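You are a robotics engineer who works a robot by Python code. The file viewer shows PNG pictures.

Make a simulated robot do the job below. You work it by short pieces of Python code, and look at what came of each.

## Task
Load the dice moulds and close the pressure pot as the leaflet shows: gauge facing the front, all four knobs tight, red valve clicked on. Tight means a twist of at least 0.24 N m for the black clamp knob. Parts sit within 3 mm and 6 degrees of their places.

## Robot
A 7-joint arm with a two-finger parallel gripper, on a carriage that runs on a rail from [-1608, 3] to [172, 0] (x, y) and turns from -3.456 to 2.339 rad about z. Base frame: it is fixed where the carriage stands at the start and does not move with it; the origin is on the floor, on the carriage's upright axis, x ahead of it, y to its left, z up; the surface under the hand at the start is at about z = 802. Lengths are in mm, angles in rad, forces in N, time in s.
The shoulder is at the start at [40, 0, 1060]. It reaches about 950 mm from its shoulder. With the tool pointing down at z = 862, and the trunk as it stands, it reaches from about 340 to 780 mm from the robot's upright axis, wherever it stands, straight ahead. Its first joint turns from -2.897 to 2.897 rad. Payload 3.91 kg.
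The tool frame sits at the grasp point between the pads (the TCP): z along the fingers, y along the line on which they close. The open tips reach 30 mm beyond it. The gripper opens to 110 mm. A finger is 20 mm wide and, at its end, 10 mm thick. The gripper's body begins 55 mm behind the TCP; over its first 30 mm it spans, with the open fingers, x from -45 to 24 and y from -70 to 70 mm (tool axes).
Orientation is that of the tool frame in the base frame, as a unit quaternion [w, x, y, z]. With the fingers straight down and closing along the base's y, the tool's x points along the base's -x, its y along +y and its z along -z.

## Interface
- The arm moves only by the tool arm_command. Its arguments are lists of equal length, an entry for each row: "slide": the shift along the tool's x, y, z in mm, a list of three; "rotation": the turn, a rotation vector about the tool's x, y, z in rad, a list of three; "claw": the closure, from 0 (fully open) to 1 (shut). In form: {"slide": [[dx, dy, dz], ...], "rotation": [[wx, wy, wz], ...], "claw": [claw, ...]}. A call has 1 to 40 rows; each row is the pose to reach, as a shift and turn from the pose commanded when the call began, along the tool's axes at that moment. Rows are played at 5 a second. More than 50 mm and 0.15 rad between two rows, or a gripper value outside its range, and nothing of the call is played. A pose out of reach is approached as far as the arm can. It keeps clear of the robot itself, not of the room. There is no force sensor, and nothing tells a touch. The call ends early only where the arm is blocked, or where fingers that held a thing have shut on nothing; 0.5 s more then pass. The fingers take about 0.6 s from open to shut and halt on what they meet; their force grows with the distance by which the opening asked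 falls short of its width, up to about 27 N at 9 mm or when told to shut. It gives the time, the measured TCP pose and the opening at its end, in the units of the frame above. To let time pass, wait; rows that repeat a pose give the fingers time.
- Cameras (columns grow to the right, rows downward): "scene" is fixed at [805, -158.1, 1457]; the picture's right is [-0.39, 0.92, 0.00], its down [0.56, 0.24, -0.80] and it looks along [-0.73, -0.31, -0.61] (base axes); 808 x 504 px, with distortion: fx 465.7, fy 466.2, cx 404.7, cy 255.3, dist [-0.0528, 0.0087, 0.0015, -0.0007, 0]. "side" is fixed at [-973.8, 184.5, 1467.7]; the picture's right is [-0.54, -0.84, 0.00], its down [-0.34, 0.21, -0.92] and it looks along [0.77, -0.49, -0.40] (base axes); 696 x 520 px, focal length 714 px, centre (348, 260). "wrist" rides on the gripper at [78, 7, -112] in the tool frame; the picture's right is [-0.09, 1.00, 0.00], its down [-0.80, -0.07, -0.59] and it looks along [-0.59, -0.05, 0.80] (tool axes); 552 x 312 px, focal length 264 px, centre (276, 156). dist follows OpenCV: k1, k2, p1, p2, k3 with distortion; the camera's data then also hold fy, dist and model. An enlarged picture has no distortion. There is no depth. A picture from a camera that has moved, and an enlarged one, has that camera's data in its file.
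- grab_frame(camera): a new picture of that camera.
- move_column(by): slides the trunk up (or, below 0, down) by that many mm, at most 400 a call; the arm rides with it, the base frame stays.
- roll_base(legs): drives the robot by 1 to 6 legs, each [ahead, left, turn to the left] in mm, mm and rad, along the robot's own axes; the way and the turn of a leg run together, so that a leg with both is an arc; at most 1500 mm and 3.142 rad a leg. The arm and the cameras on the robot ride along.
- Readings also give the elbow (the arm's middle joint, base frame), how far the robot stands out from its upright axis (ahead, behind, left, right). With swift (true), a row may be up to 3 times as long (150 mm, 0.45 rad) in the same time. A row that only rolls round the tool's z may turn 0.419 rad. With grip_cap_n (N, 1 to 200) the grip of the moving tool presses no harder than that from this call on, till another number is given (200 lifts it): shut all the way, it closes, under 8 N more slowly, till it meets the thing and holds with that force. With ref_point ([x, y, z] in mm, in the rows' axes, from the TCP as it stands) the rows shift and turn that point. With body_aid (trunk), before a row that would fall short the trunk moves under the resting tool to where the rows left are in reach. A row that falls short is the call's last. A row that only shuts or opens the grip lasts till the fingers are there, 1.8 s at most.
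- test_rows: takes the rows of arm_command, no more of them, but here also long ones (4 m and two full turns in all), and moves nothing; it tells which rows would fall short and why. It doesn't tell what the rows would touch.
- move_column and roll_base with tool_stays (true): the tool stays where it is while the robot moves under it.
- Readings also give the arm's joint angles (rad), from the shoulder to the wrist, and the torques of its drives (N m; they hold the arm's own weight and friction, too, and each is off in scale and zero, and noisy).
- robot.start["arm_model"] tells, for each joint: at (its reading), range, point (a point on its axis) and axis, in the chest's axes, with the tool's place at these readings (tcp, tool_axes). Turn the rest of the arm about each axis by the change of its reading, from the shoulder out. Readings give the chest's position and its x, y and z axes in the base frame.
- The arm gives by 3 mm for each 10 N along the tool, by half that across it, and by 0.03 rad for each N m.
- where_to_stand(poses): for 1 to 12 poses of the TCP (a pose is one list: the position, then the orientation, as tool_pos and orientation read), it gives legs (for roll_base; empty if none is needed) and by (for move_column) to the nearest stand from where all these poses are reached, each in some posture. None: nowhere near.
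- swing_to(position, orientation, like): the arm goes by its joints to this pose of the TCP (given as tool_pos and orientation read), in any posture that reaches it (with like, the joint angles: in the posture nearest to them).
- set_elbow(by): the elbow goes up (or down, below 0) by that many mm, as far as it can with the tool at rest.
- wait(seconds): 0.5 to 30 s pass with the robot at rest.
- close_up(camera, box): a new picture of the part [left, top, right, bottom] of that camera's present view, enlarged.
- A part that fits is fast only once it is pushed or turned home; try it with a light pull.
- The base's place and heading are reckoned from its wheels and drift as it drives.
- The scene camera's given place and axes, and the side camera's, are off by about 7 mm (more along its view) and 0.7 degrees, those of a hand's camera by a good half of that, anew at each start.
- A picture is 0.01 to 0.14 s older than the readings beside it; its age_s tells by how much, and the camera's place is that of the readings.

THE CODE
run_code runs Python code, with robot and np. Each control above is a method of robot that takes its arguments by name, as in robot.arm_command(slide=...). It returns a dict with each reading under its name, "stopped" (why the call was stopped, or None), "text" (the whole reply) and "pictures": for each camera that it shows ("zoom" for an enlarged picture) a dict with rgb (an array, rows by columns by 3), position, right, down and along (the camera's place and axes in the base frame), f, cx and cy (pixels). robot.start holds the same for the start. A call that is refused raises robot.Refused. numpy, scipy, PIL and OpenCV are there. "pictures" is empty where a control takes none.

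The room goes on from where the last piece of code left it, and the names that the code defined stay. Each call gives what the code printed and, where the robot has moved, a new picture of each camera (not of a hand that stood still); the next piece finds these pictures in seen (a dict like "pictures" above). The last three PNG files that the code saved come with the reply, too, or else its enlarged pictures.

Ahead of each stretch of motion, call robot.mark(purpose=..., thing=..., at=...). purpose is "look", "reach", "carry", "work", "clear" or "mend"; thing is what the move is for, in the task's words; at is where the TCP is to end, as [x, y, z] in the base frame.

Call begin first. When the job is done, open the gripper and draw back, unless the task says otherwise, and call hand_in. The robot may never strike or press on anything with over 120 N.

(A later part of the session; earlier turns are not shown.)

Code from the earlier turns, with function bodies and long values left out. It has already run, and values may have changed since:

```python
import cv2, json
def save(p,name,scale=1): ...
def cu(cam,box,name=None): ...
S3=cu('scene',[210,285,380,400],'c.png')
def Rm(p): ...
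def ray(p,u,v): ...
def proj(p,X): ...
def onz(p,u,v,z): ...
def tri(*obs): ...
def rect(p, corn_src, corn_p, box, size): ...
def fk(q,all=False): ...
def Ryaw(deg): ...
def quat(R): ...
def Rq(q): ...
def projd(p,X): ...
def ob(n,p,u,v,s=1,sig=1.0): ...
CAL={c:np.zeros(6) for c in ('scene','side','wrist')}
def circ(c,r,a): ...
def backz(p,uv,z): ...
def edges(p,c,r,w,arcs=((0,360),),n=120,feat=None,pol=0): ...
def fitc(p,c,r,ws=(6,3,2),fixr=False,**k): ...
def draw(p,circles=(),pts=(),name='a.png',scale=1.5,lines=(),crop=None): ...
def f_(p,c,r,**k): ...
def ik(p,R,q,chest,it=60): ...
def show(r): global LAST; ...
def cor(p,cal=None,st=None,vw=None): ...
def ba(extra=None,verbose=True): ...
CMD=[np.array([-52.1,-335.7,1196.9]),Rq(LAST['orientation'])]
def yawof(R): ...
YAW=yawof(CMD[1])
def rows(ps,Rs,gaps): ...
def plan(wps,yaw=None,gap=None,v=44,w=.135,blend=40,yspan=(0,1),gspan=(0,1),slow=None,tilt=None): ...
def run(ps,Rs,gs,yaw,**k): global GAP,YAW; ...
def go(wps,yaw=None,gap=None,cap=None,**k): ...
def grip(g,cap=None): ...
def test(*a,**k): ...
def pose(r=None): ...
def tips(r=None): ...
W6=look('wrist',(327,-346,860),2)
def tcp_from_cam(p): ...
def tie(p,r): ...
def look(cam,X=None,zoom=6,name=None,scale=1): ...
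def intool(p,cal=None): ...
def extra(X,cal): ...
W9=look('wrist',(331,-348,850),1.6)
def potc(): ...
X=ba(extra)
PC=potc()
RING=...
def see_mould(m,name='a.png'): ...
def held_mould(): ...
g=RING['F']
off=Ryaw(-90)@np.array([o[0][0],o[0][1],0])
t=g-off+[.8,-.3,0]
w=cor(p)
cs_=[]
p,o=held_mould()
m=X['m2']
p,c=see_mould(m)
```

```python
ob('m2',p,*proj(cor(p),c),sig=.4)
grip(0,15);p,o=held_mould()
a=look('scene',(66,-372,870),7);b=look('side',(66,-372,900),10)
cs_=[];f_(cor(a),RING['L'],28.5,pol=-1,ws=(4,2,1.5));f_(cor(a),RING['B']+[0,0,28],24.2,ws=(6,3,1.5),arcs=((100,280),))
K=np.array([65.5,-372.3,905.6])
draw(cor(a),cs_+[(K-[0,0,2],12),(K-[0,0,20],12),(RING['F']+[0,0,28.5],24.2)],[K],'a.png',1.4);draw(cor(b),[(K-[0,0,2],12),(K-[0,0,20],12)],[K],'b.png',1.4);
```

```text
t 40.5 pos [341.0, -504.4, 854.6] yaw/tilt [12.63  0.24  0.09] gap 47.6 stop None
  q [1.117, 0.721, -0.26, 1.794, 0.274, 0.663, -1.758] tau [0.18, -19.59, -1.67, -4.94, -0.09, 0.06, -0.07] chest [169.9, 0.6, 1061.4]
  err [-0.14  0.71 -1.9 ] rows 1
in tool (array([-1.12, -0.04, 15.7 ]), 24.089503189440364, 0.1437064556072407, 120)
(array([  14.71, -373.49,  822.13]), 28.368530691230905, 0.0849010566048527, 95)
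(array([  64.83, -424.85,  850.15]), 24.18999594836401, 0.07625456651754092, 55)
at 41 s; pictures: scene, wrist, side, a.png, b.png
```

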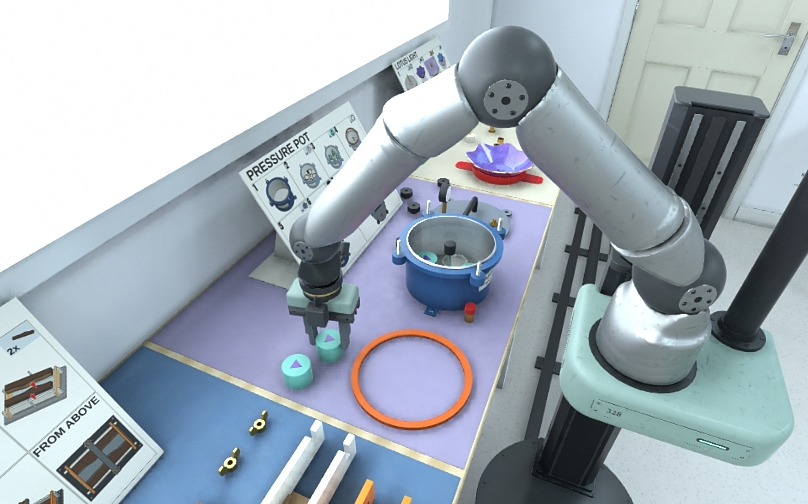

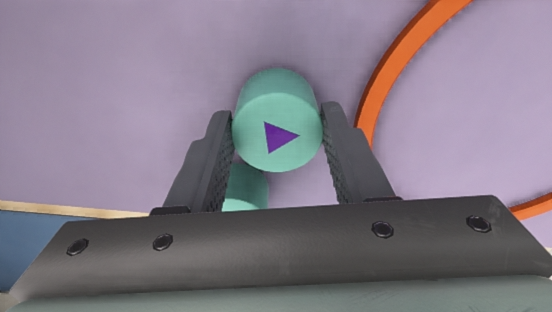

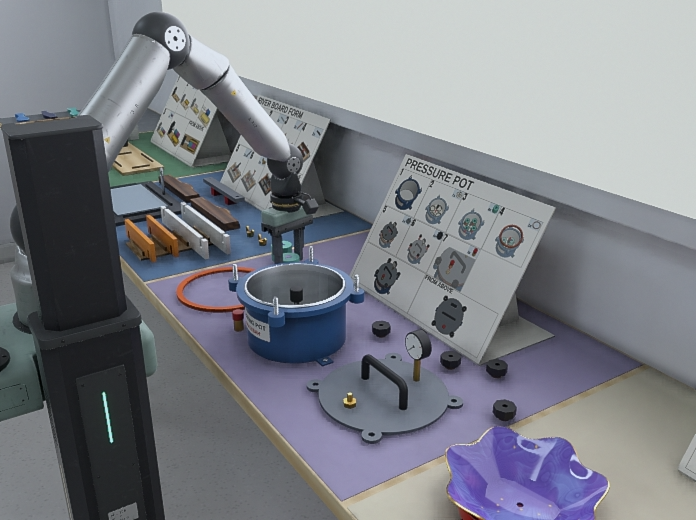

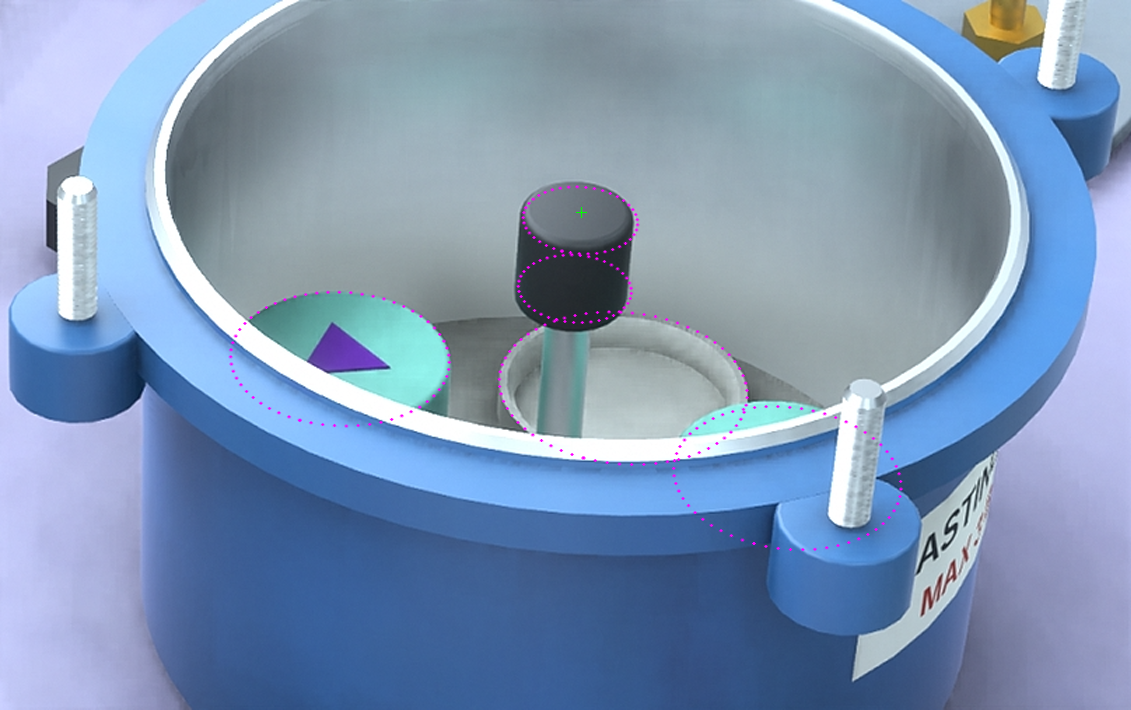

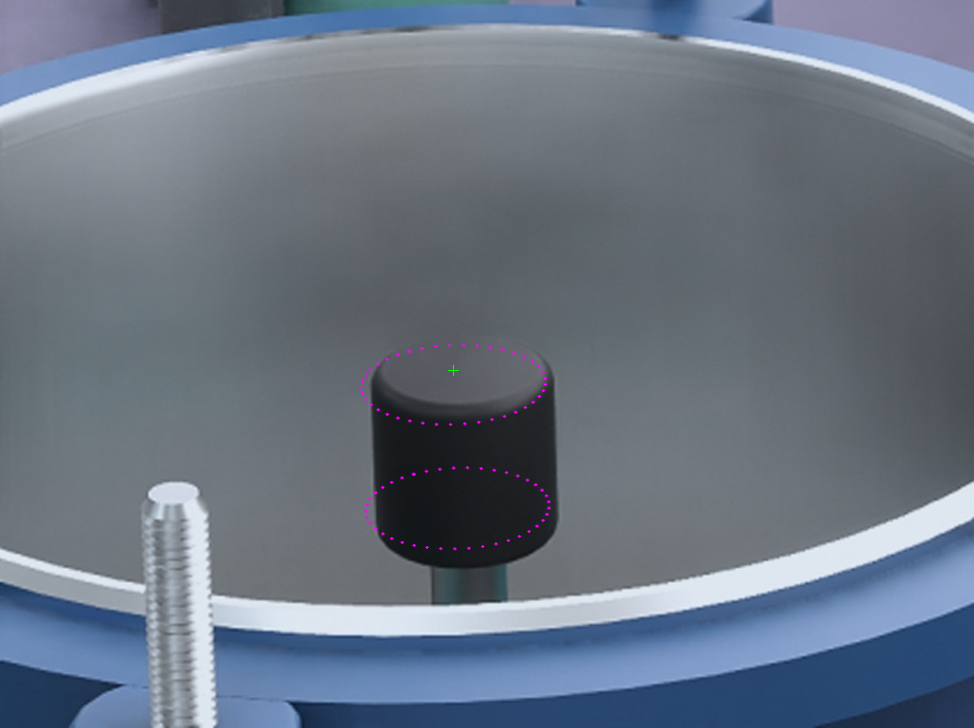

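```python
RING['L'][:2]=[14.7,-373.1];RING['R'][:2]=[116.4,-373.2]
g=RING['L'];off=Ryaw(0)@np.array([o[0][0],o[0][1],0]);t=g-off+[.8,-.3,0]
robot.mark(purpose='carry',thing='dice mould',at=[t[0],t[1],866])
go([(CMD[0][0],CMD[0][1],1020),(t[0],t[1],1025),(t[0],t[1],886)],-.5,yspan=(.15,.7),blend=50);
print('mould at',pose()[0]+pose()[1]@[o[0][0],o[0][1],50],g)
p=look('wrist',pose()[0]+[0,0,-40],1.);w=cor(p);cs_=[]
f_(w,(PC[0],PC[1],912),105.5,ws=(6,3,1.5))
draw(w,cs_+[(RING['R'],28.5)],[],'a.png',2.5);
```

```text
t 44.3 pos [12.9, -371.1, 885.0] yaw/tilt [-0.57  0.23  0.12] gap 47.5 stop None
  q [1.688, 0.511, -0.431, 2.138, 0.384, 0.565, -2.391] tau [0.44, -16.01, -1.65, -3.84, 0.01, -0.08, -0.13] chest [169.8, 0.6, 1061.5]
  err [-1.48  2.26 -1.  ] rows 17
mould at [  13.82 -371.05  835.  ] [  14.7  -373.1   822.13]
(array([  65.66, -370.6 ,  912.  ]), 105.03342964812215, 0.10707950145426537, 58)
at 44 s; pictures: scene, wrist, side, a.png
```

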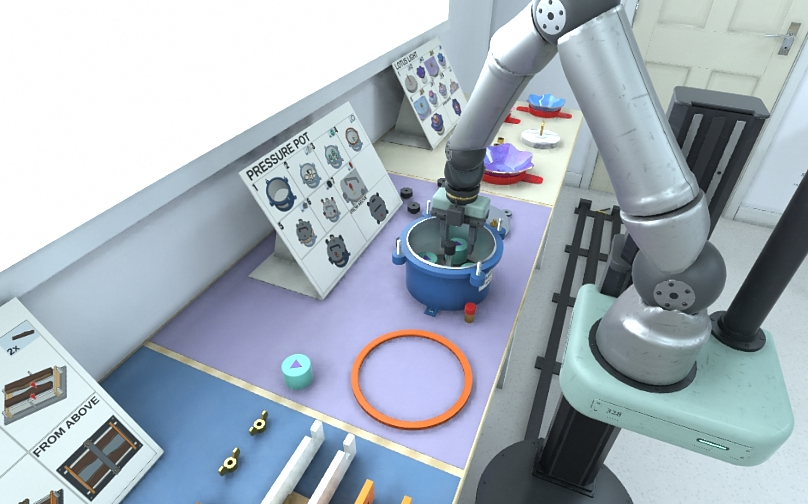

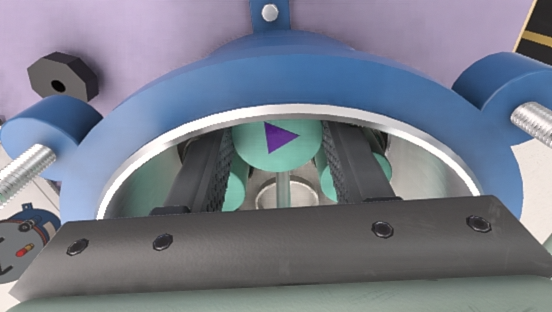

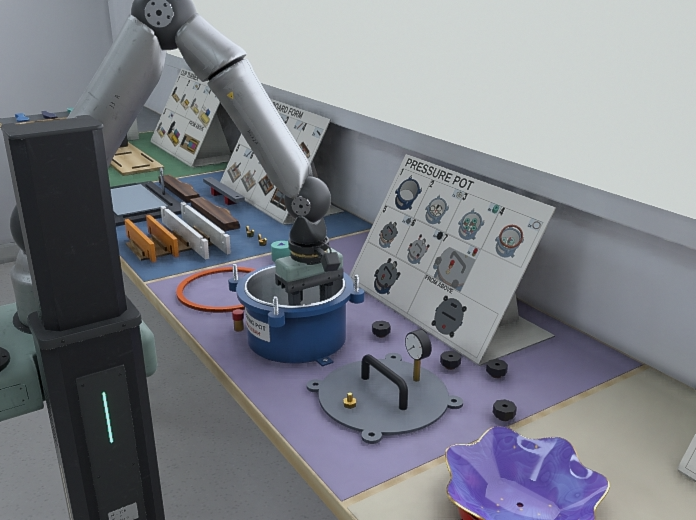

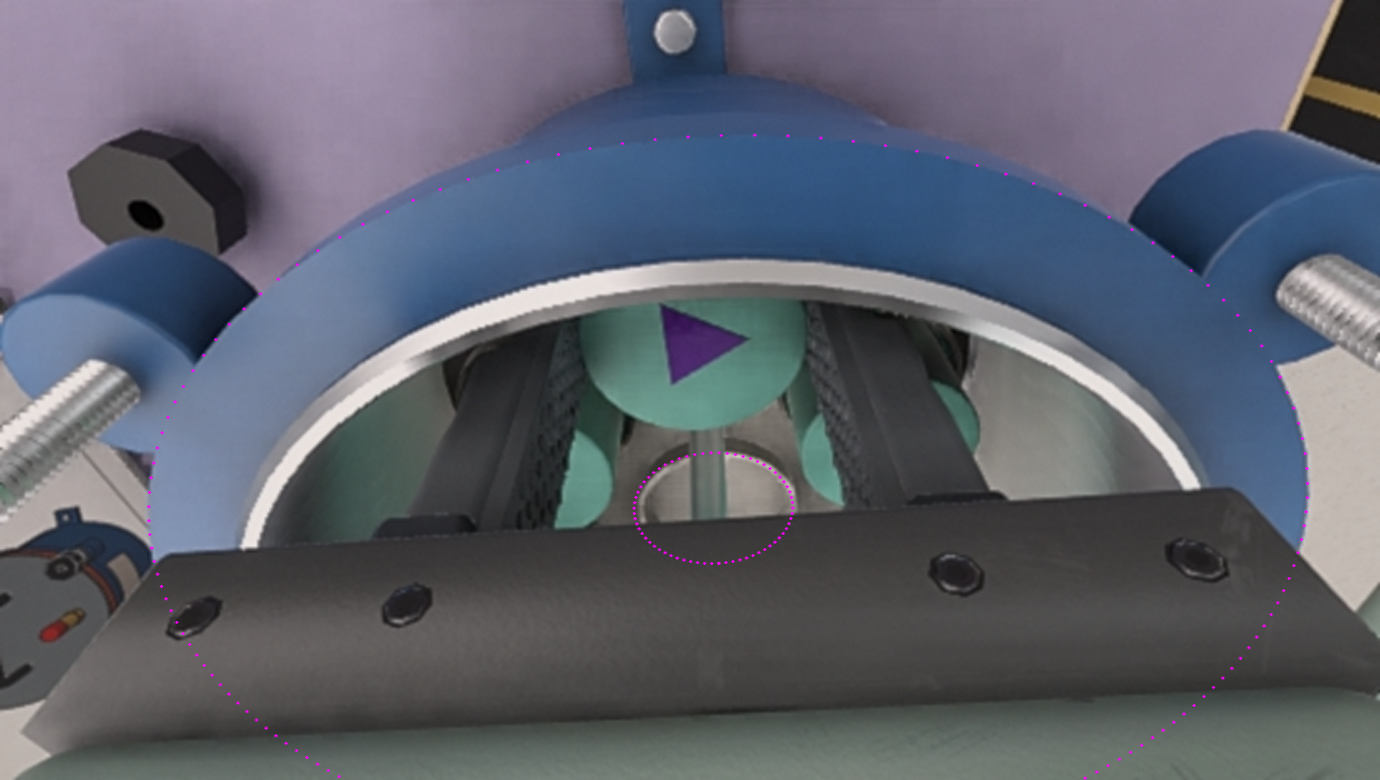

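```python
ob('screw-',p,675,31,2.5,.4);ob('k0',p,146,215,2.5,.4)
go([(CMD[0][0]+.3,CMD[0][1]-.3,866)],v=15)
assert LAST['tool_pos'][2]<868.5
robot.mark(purpose='clear',thing='dice mould',at=[15,-373,1000])
grip(56)
m=X['m1']
robot.mark(purpose='reach',thing='dice mould',at=[m[0],m[1],856])
go([(CMD[0][0],CMD[0][1],1010),(m[0],m[1],990),(m[0]+1,m[1]-1,857)],2.6,66,yspan=(.22,.85),gspan=(.3,.7),blend=50);
p,c=see_mould(m)
```

```text
t 45.4 pos [12.9, -374.1, 867.4] yaw/tilt [-0.57  0.23  0.12] gap 47.5 stop None
  q [1.712, 0.552, -0.401, 2.138, 0.41, 0.525, -2.41] tau [0.26, -14.36, -1.79, -3.42, -0.02, -0.24, -0.1] chest [170.0, 0.7, 1061.6]
  err [-1.78 -0.44  1.4 ] rows 4
t 46.0 pos [12.6, -372.8, 865.3] yaw/tilt [-0.57  0.23  0.12] gap 55.9 stop None
  q [1.714, 0.553, -0.398, 2.14, 0.412, 0.522, -2.414] tau [0.42, -16.15, -1.95, -3.29, -0.07, -0.1, -0.15] chest [169.9, 0.7, 1061.4]
  err [-2.08  0.86 -0.7 ] rows 1
t 50.1 pos [414.3, -525.8, 856.2] yaw/tilt [ 2.41 -0.23 -0.11] gap 65.9 stop None
  q [0.988, 0.803, -0.298, 1.628, 0.316, 0.756, -1.478] tau [0.64, -21.82, -1.95, -5.16, -0.12, -0.1, -0.06] chest [169.9, 0.6, 1061.2]
  err [-0.96  0.2  -0.8 ] rows 18
mould (array([ 415.13, -525.91,  839.3 ]), 24.243242766233394, 0.09626288786421533, 120) rel [  0.83  -0.11 -16.9 ]
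triangle [ 415.3  -525.88  840.  ] 2113 -27.416297781569472
at 50 s; pictures: scene, wrist, side, a.png
```

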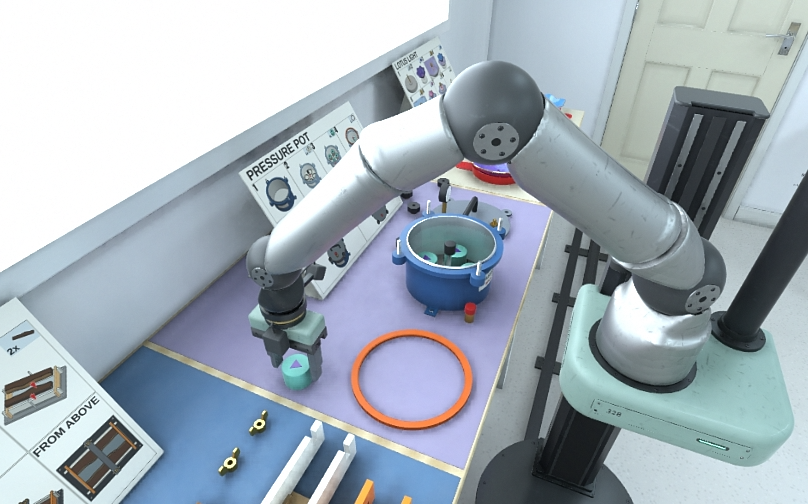

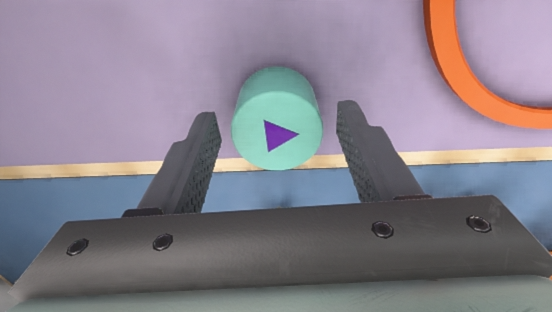

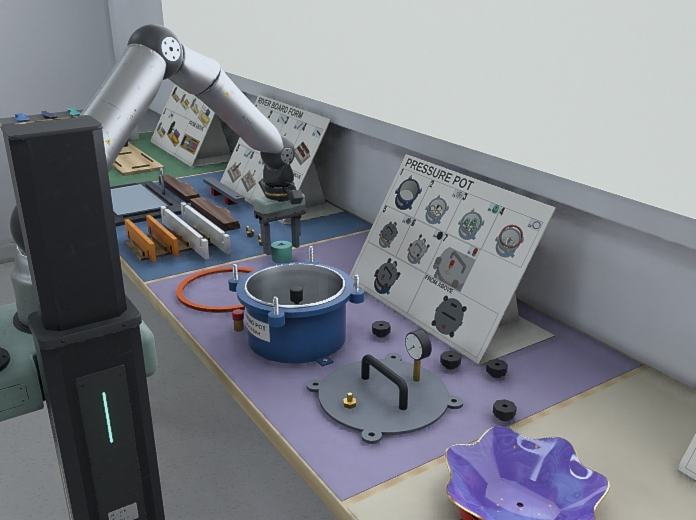

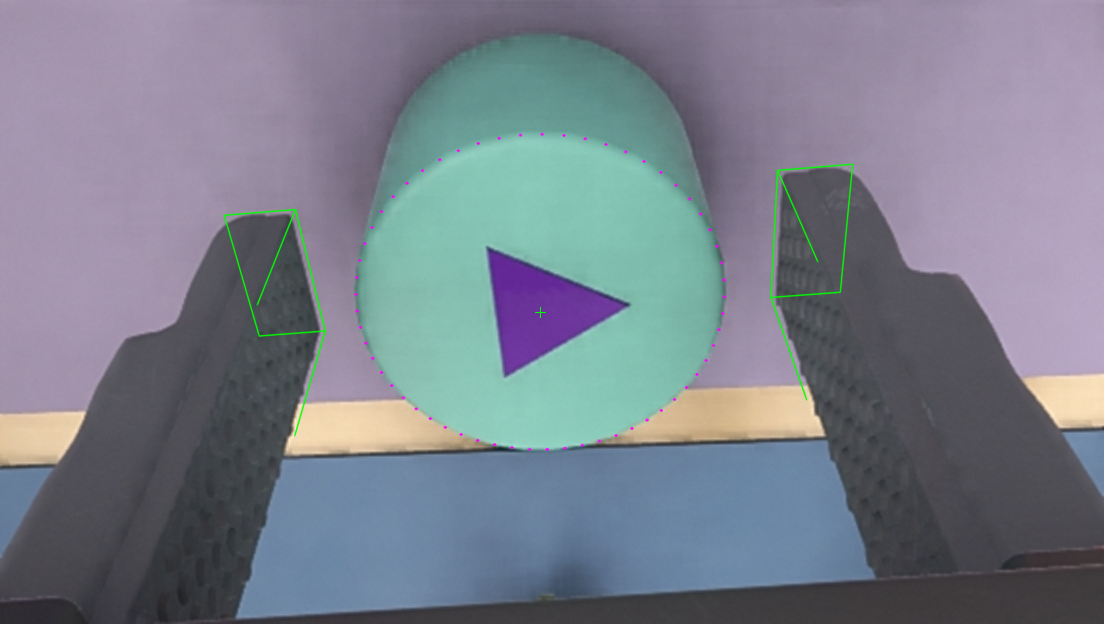

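```python
ob('m1',p,*proj(cor(p),c),sig=.4)
grip(0,15);p,o=held_mould()
g=RING['R'];off=Ryaw(0)@np.array([o[0][0],o[0][1],0]);t=g-off+[1,-.3,0]
robot.mark(purpose='carry',thing='dice mould',at=[t[0],t[1],866])
go([(CMD[0][0],CMD[0][1],1015),(t[0],t[1],1025),(t[0],t[1],886)],0,yspan=(.15,.7),blend=50);
print('mould at',pose()[0]+pose()[1]@[o[0][0],o[0][1],50],g)
p=look('wrist',pose()[0]+[0,0,-40],1.);w=cor(p);cs_=[]
f_(w,(PC[0],PC[1],915.3),87.6,ws=(6,3,1.5),pol=1);f_(w,(PC[0],PC[1]-1,903.8),12,ws=(6,3,1.5),pol=1)
f_(w,RING['B']+[0,0,28],24.2,ws=(6,3,1.5));f_(w,RING['F']+[0,0,28.5],24.2,ws=(6,3,1.5))
draw(w,cs_+[(RING['R'],28.5)],[],'a.png',2.5);
```

```text
t 51.3 pos [414.1, -525.9, 856.2] yaw/tilt [ 2.41 -0.23 -0.11] gap 47.7 stop None
  q [0.99, 0.803, -0.298, 1.628, 0.316, 0.756, -1.478] tau [0.46, -21.3, -2.22, -5.49, -0.05, 0.04, -0.1] chest [169.9, 0.6, 1061.2]
  err [-1.16  0.1  -0.8 ] rows 1
in tool (array([-0.29,  0.01, 15.7 ]), 23.860321424608927, 0.10652624326884386, 120)
t 54.9 pos [116.5, -373.2, 884.5] yaw/tilt [ 0.    0.23 -0.  ] gap 47.7 stop None
  q [1.443, 0.445, -0.421, 2.257, 0.363, 0.504, -2.152] tau [0.45, -14.2, -1.47, -4.12, -0.01, -0.05, -0.14] chest [169.9, 0.5, 1061.2]
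  err [-0.61  0.31 -1.5 ] rows 16
mould at [ 116.59 -373.19  834.5 ] [ 116.4  -373.2   821.67]
(array([  66.54, -372.77,  915.3 ]), 86.88794484069695, 0.14390331255454214, 32)
(array([  65.83, -373.86,  903.8 ]), 11.853252431348402, 0.05445534557587983, 115)
(array([  66.81, -425.21,  850.15]), 24.130440746794605, 0.11426570321758334, 83)
(array([  65.85, -323.8 ,  850.14]), 23.880728236079705, 0.1258498091387228, 66)
at 55 s; pictures: scene, wrist, side, a.png
```

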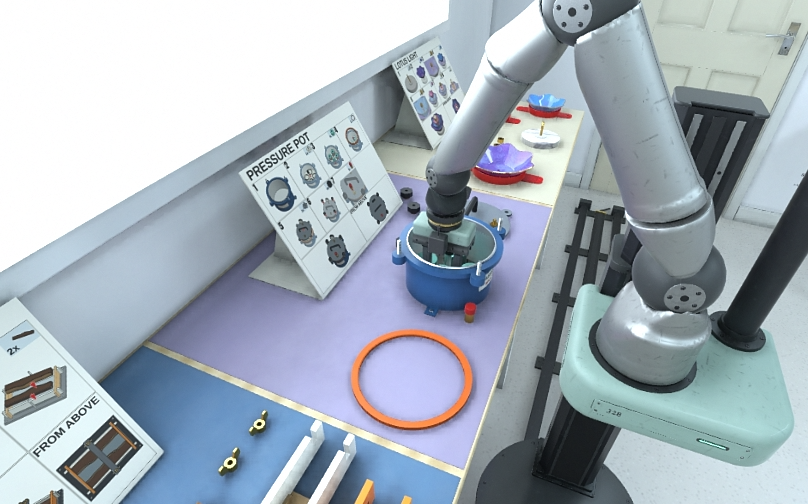

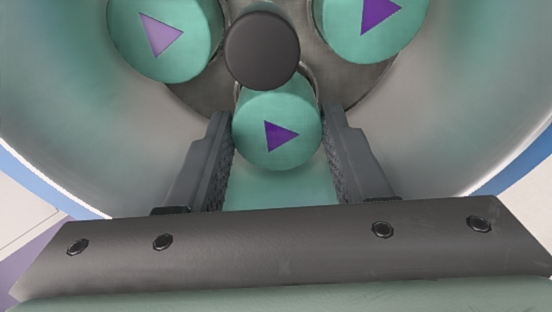

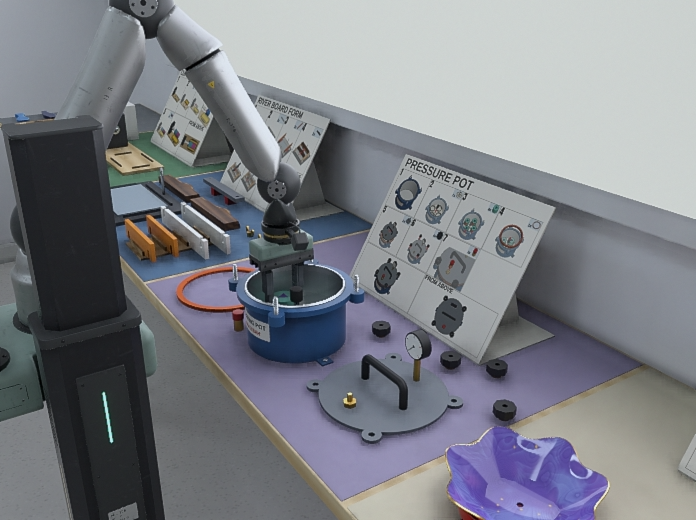

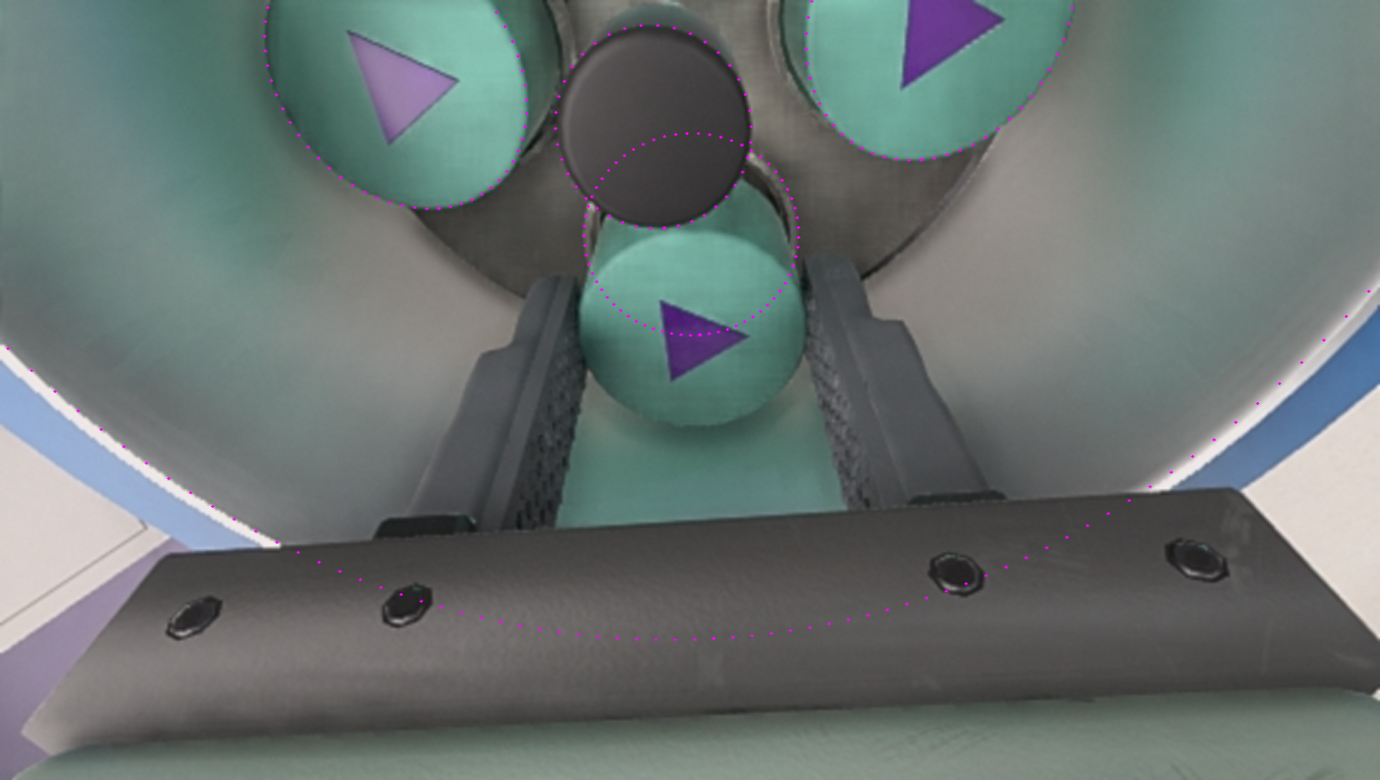

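```python
go([(CMD[0][0]+.2,CMD[0][1],866.7)],v=15)
assert LAST['tool_pos'][2]<869.5
robot.mark(purpose='clear',thing='dice mould',at=[116,-373,1000])
grip(56)
X=ba(extra,False);PC=potc();print(PC,CAL['wrist'],X['m1'],X['h++'],X['k1'])
GC=np.mean([X[n] for n in ('rB','rF','rL','rR')],0);print(GC)
GS=look('scene',GC,4.2)
for p in (GS,W6,W9):
    w=cor(p);print(p['cam'])
    for z in (810,811,812): print(z,fitc(w,(GC[0],GC[1],z),104.5,ws=(3,2,1.5),arcs=((110,250),) if p is GS else ((0,360),)))
w=cor(GS);print('bottom near',[fitc(w,(GC[0],GC[1],z),104.5,ws=(3,2,1.5),arcs=((-50,80),)) for z in (802,803,804)])
a=look('scene',(GC[0]-97,GC[1],808),14);draw(cor(a),[((GC[0],GC[1],z),r) for z,r in ((811,104.5),(811,92.3),(809,90.6),(803,90.6))],[],'a.png',1.3)
a=look('scene',(PC[0]+90,PC[1],912),14);draw(cor(a),[((PC[0],PC[1],z),r) for z,r in ((912,105.5),(912,90),(915.3,87.3))],[],'b.png',1.3)
a=look('side',(PC[0]-45,PC[1]-80,912),14);draw(cor(a),[((PC[0],PC[1],z),r) for z,r in ((912,105.5),(912,90),(915.3,87.3))],[],'c.png',1.3);
```

```text
t 55.8 pos [115.7, -373.4, 867.9] yaw/tilt [ 0.    0.11 -0.11] gap 47.7 stop None
  q [1.478, 0.485, -0.382, 2.258, 0.398, 0.461, -2.183] tau [0.25, -12.87, -1.1, -3.01, 0.05, -0.28, -0.11] chest [169.9, 0.7, 1061.3]
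  err [-1.61  0.11  1.2 ] rows 4
t 56.4 pos [116.2, -373.9, 866.4] yaw/tilt [ 0.    0.11 -0.11] gap 55.8 stop None
  q [1.482, 0.487, -0.38, 2.258, 0.4, 0.457, -2.187] tau [-0.32, -14.05, -1.89, -3.45, -0.11, -0.06, -0.06] chest [169.9, 0.6, 1061.2]
  err [-1.11 -0.39 -0.3 ] rows 1
[  66.35 -371.83  942.71] [-0.7  -2.02 10.71 -1.28  0.89  0.98] [ 414.98 -525.44  839.91] [ -96.41 -316.98  808.31] [-167.07 -547.3   823.71]
[ 331.77 -347.28  813.61]
scene
810 (array([ 332.14, -347.19,  810.  ]), 104.95054962951943, 0.0049133726091667995, 47)
811 (array([ 332.88, -346.9 ,  811.  ]), 104.79004083765233, 0.005780923975365226, 47)
812 (array([ 333.65, -346.62,  812.  ]), 104.66192997318745, 0.006584062476292729, 47)
wrist
810 (array([ 331.66, -347.06,  810.  ]), 104.88282299966104, 0.010151392194224229, 70)
811 (array([ 331.68, -346.77,  811.  ]), 104.44968381161196, 0.010312186036344428, 70)
812 (array([ 331.68, -346.45,  812.  ]), 104.02728120285273, 0.009009900480734245, 70)
wrist
810 (array([ 331.79, -347.16,  810.  ]), 104.8505965658949, 0.0063854424036264845, 68)
811 (array([ 331.83, -346.77,  811.  ]), 104.31064602092131, 0.010742629797853454, 68)
812 (array([ 331.86, -346.41,  812.  ]), 103.77189236168233, 0.007078471436216205, 68)
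bottom near [(array([ 332.04, -347.05,  802.  ]), 104.92443335714101, 0.0048817183055547275, 44), (array([ 332.77, -346.76,  803.  ]), 104.7537069937278, 0.008798816291054834, 44), (array([ 333.45, -346.52,  804.  ]), 104.61499488810084, 0.03630535169452287, 44)]
at 56 s; pictures: scene, wrist, side, a.png, b.png, c.png
```

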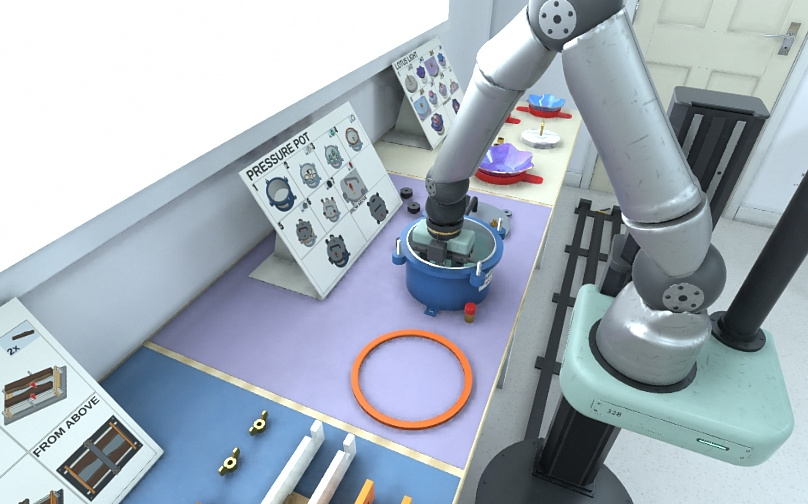

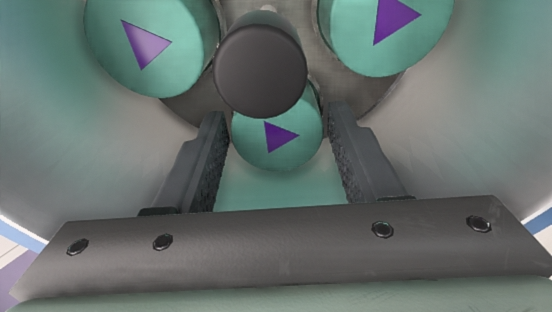

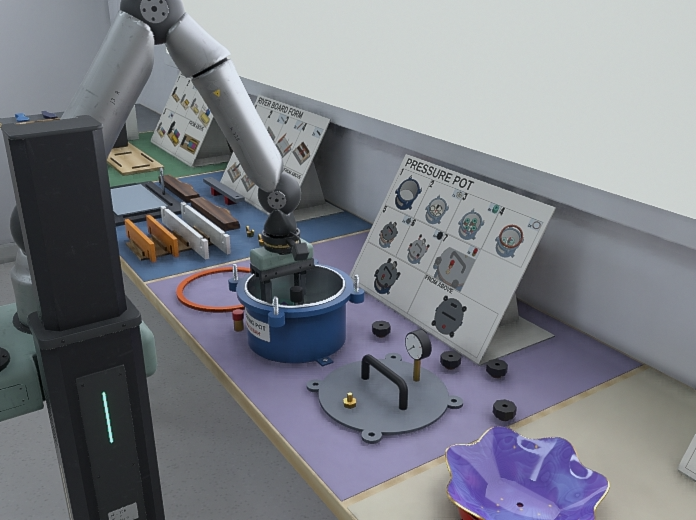

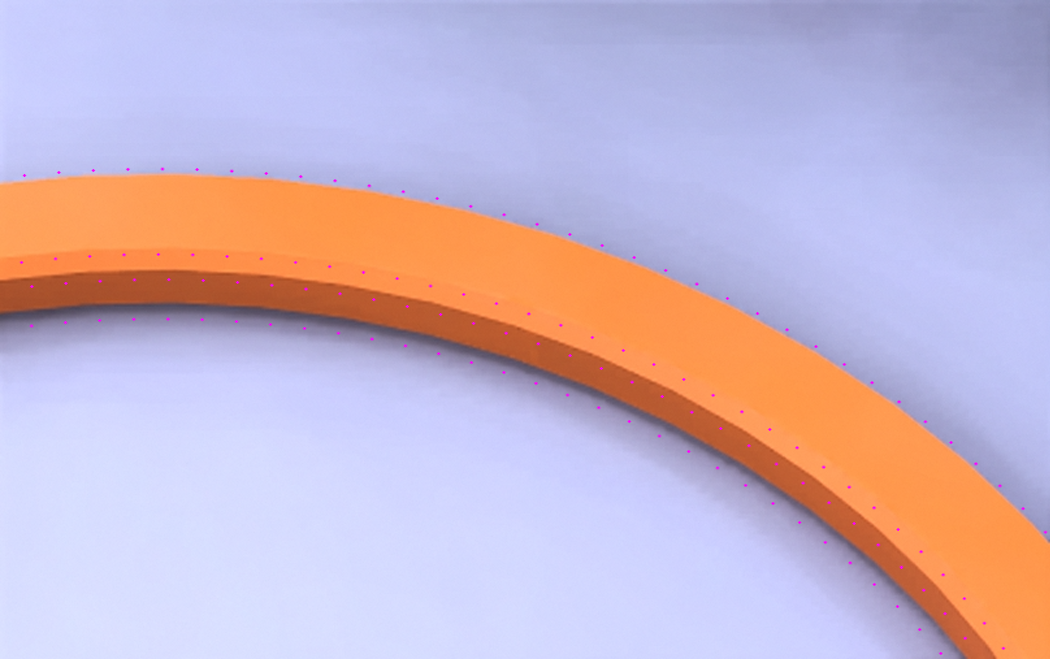

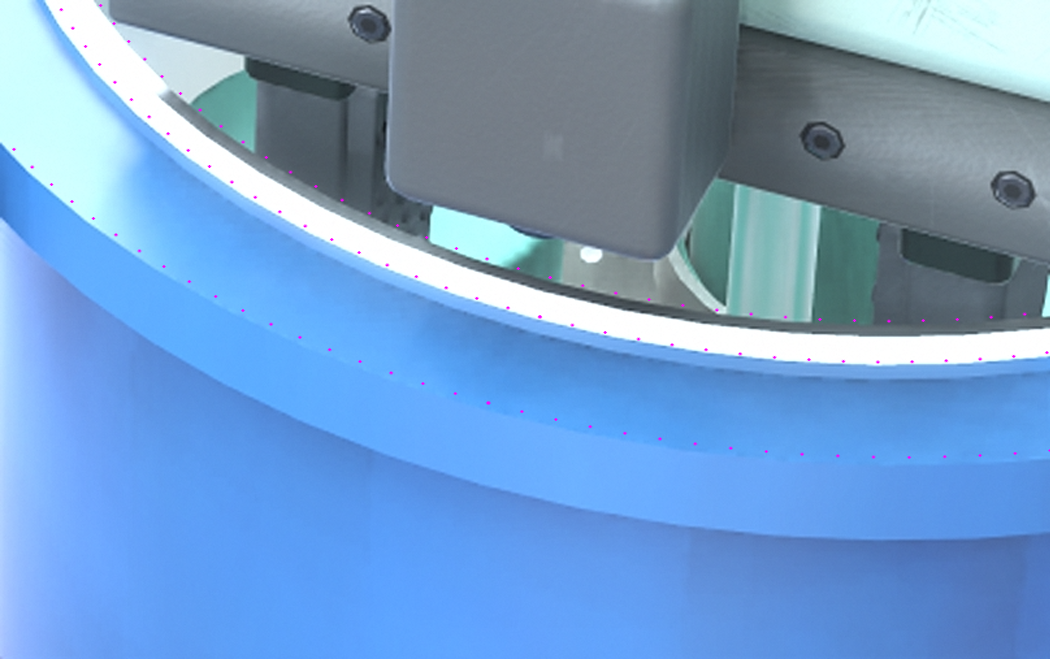

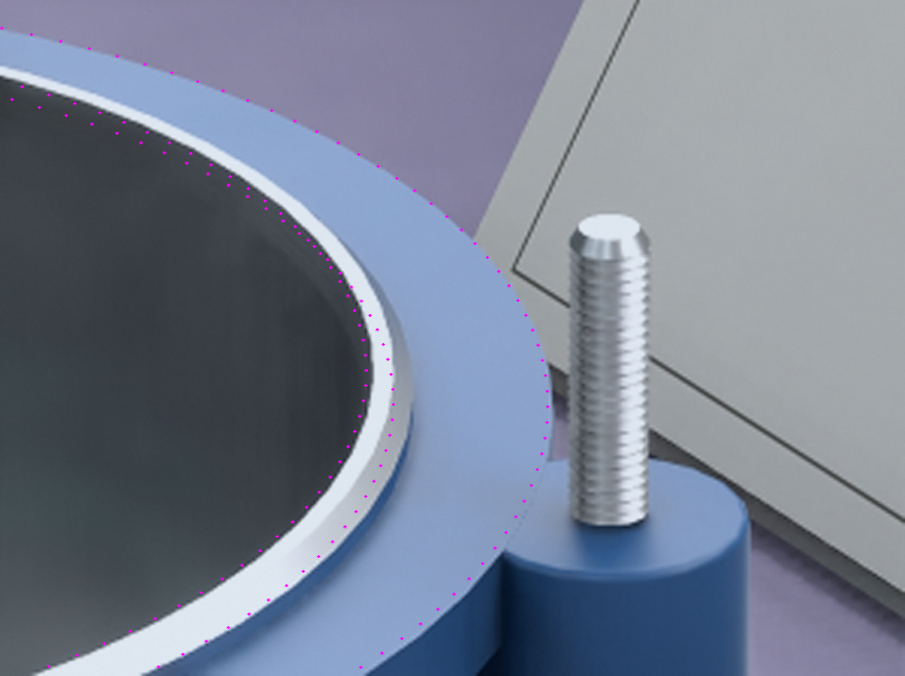

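```python
GC=np.array([331.8,-347.2,810]);t=GC+[.8,-98.4-.6,0]
robot.mark(purpose='reach',thing='gasket ring',at=[t[0],t[1],834])
go([(CMD[0][0],CMD[0][1],1010),(t[0],t[1],985),(t[0],t[1],835.8)],0,34,gspan=(.3,.7),blend=50);
def see_gasket(z0=810):
    p=look('wrist');w=cor(p)
    o=fitc(w,(GC[0],GC[1],z0),104.9,ws=(5,3,1.5),feat=lambda im:im[...,0]-im[...,2],pol=-1);print(o);draw(w,[o[:2]],[],'a.png',2.5,tips());return p
see_gasket()
a=look('scene',pose()[0]-[0,0,25],12);draw(cor(a),[],[],'b.png',1.3,tips());
```

```text
t 59.7 pos [331.4, -445.4, 834.7] yaw/tilt [-0.11  0.34  0.  ] gap 33.7 stop None
  q [1.073, 0.668, -0.279, 2.004, 0.344, 0.517, -1.597] tau [0.53, -18.27, -1.48, -3.5, 0.0, -0.16, -0.15] chest [169.9, 0.7, 1061.6]
  err [-1.2  0.8 -1.1] rows 14
(array([ 330.87, -348.1 ,  810.  ]), 104.19830926548613, 0.013352759656186208, 31)
at 60 s; pictures: scene, wrist, side, a.png, b.png
```

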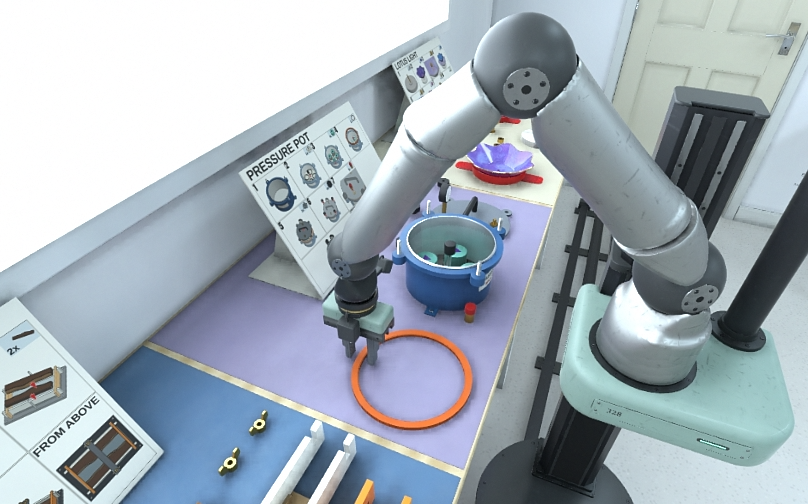

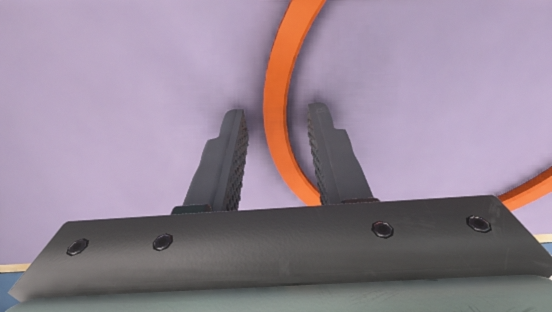

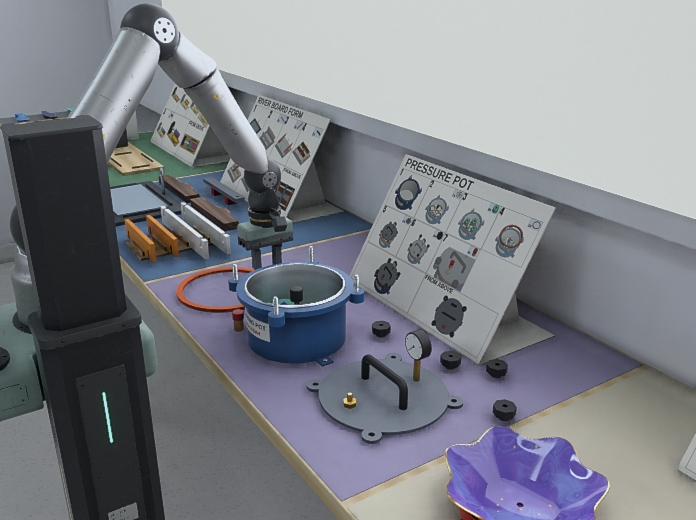

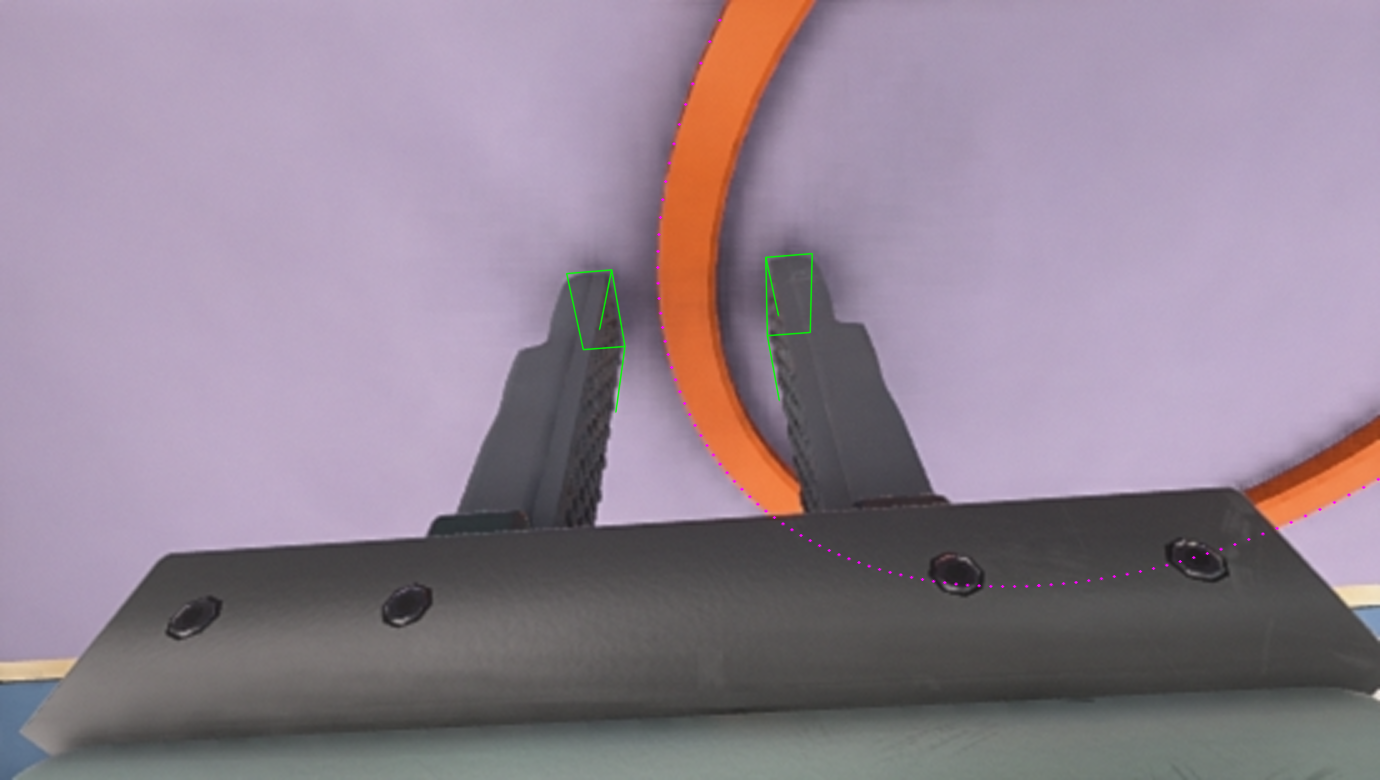

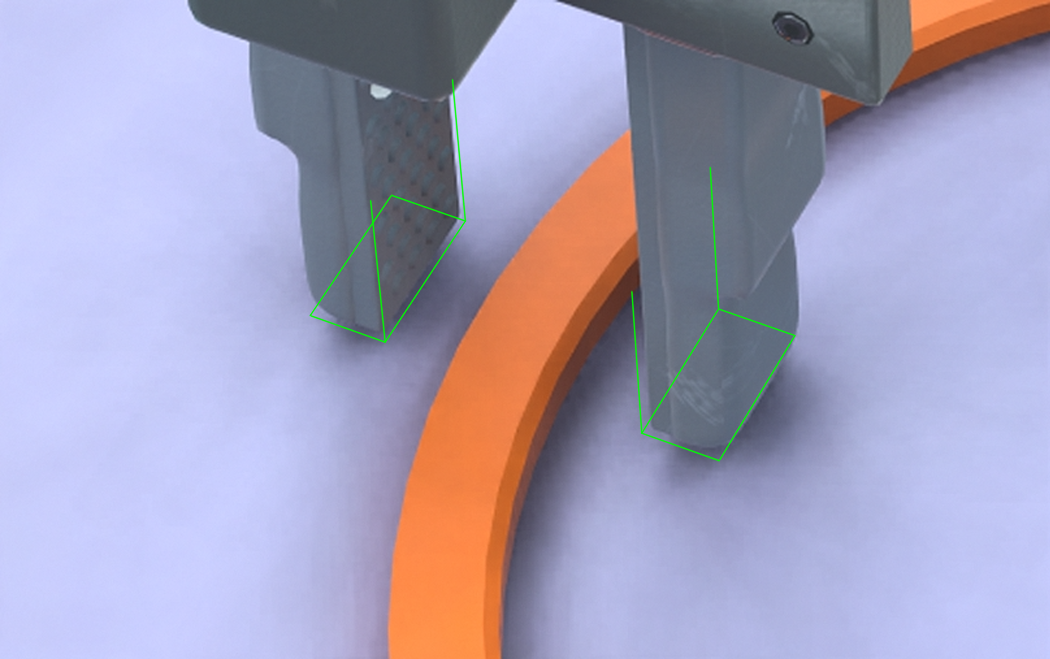

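```python
p=CMD[0]-[0,0,.9]
run([p,p],[CMD[1]]*2,[22,0],YAW,grip_cap_n=200)
ZG=LAST['tool_pos'][2]
robot.mark(purpose='carry',thing='gasket ring',at=[PC[0],PC[1]-98.4,945])
go([(p[0],p[1],950)],v=30)
def circ3(c,tl,r,dz,a):
    R=cv2.Rodrigues(np.array([tl[0],tl[1],0.]))[0]
    return np.asarray(c)+np.stack([r*np.cos(a),r*np.sin(a),np.full_like(a,dz)],-1)@R.T
a=look('scene',(GC[0],GC[1],920),3.2,'a.png',1.4);b=look('side',(GC[0],GC[1],920),5,'b.png',1.4)
```

```text
t 60.7 pos [331.8, -445.9, 833.2] yaw/tilt [-0.11  0.34  0.11] gap 11.9 stop None
  q [1.073, 0.672, -0.278, 2.0, 0.346, 0.517, -1.597] tau [0.51, -18.03, -1.73, -3.8, -0.03, -0.14, -0.06] chest [169.9, 0.6, 1061.6]
  err [-0.8  0.3 -1.7] rows 2
t 62.5 pos [331.5, -446.5, 948.0] yaw/tilt [-0.11  0.34  0.  ] gap 11.9 stop None
  q [0.97, 0.449, -0.4, 1.972, 0.239, 0.768, -1.51] tau [-0.19, -16.36, -1.8, -5.3, -0.13, 0.07, -0.05] chest [170.0, 0.5, 1061.5]
  err [-1.1 -0.3 -2. ] rows 7
at 63 s; pictures: scene, wrist, side, a.png, b.png
```

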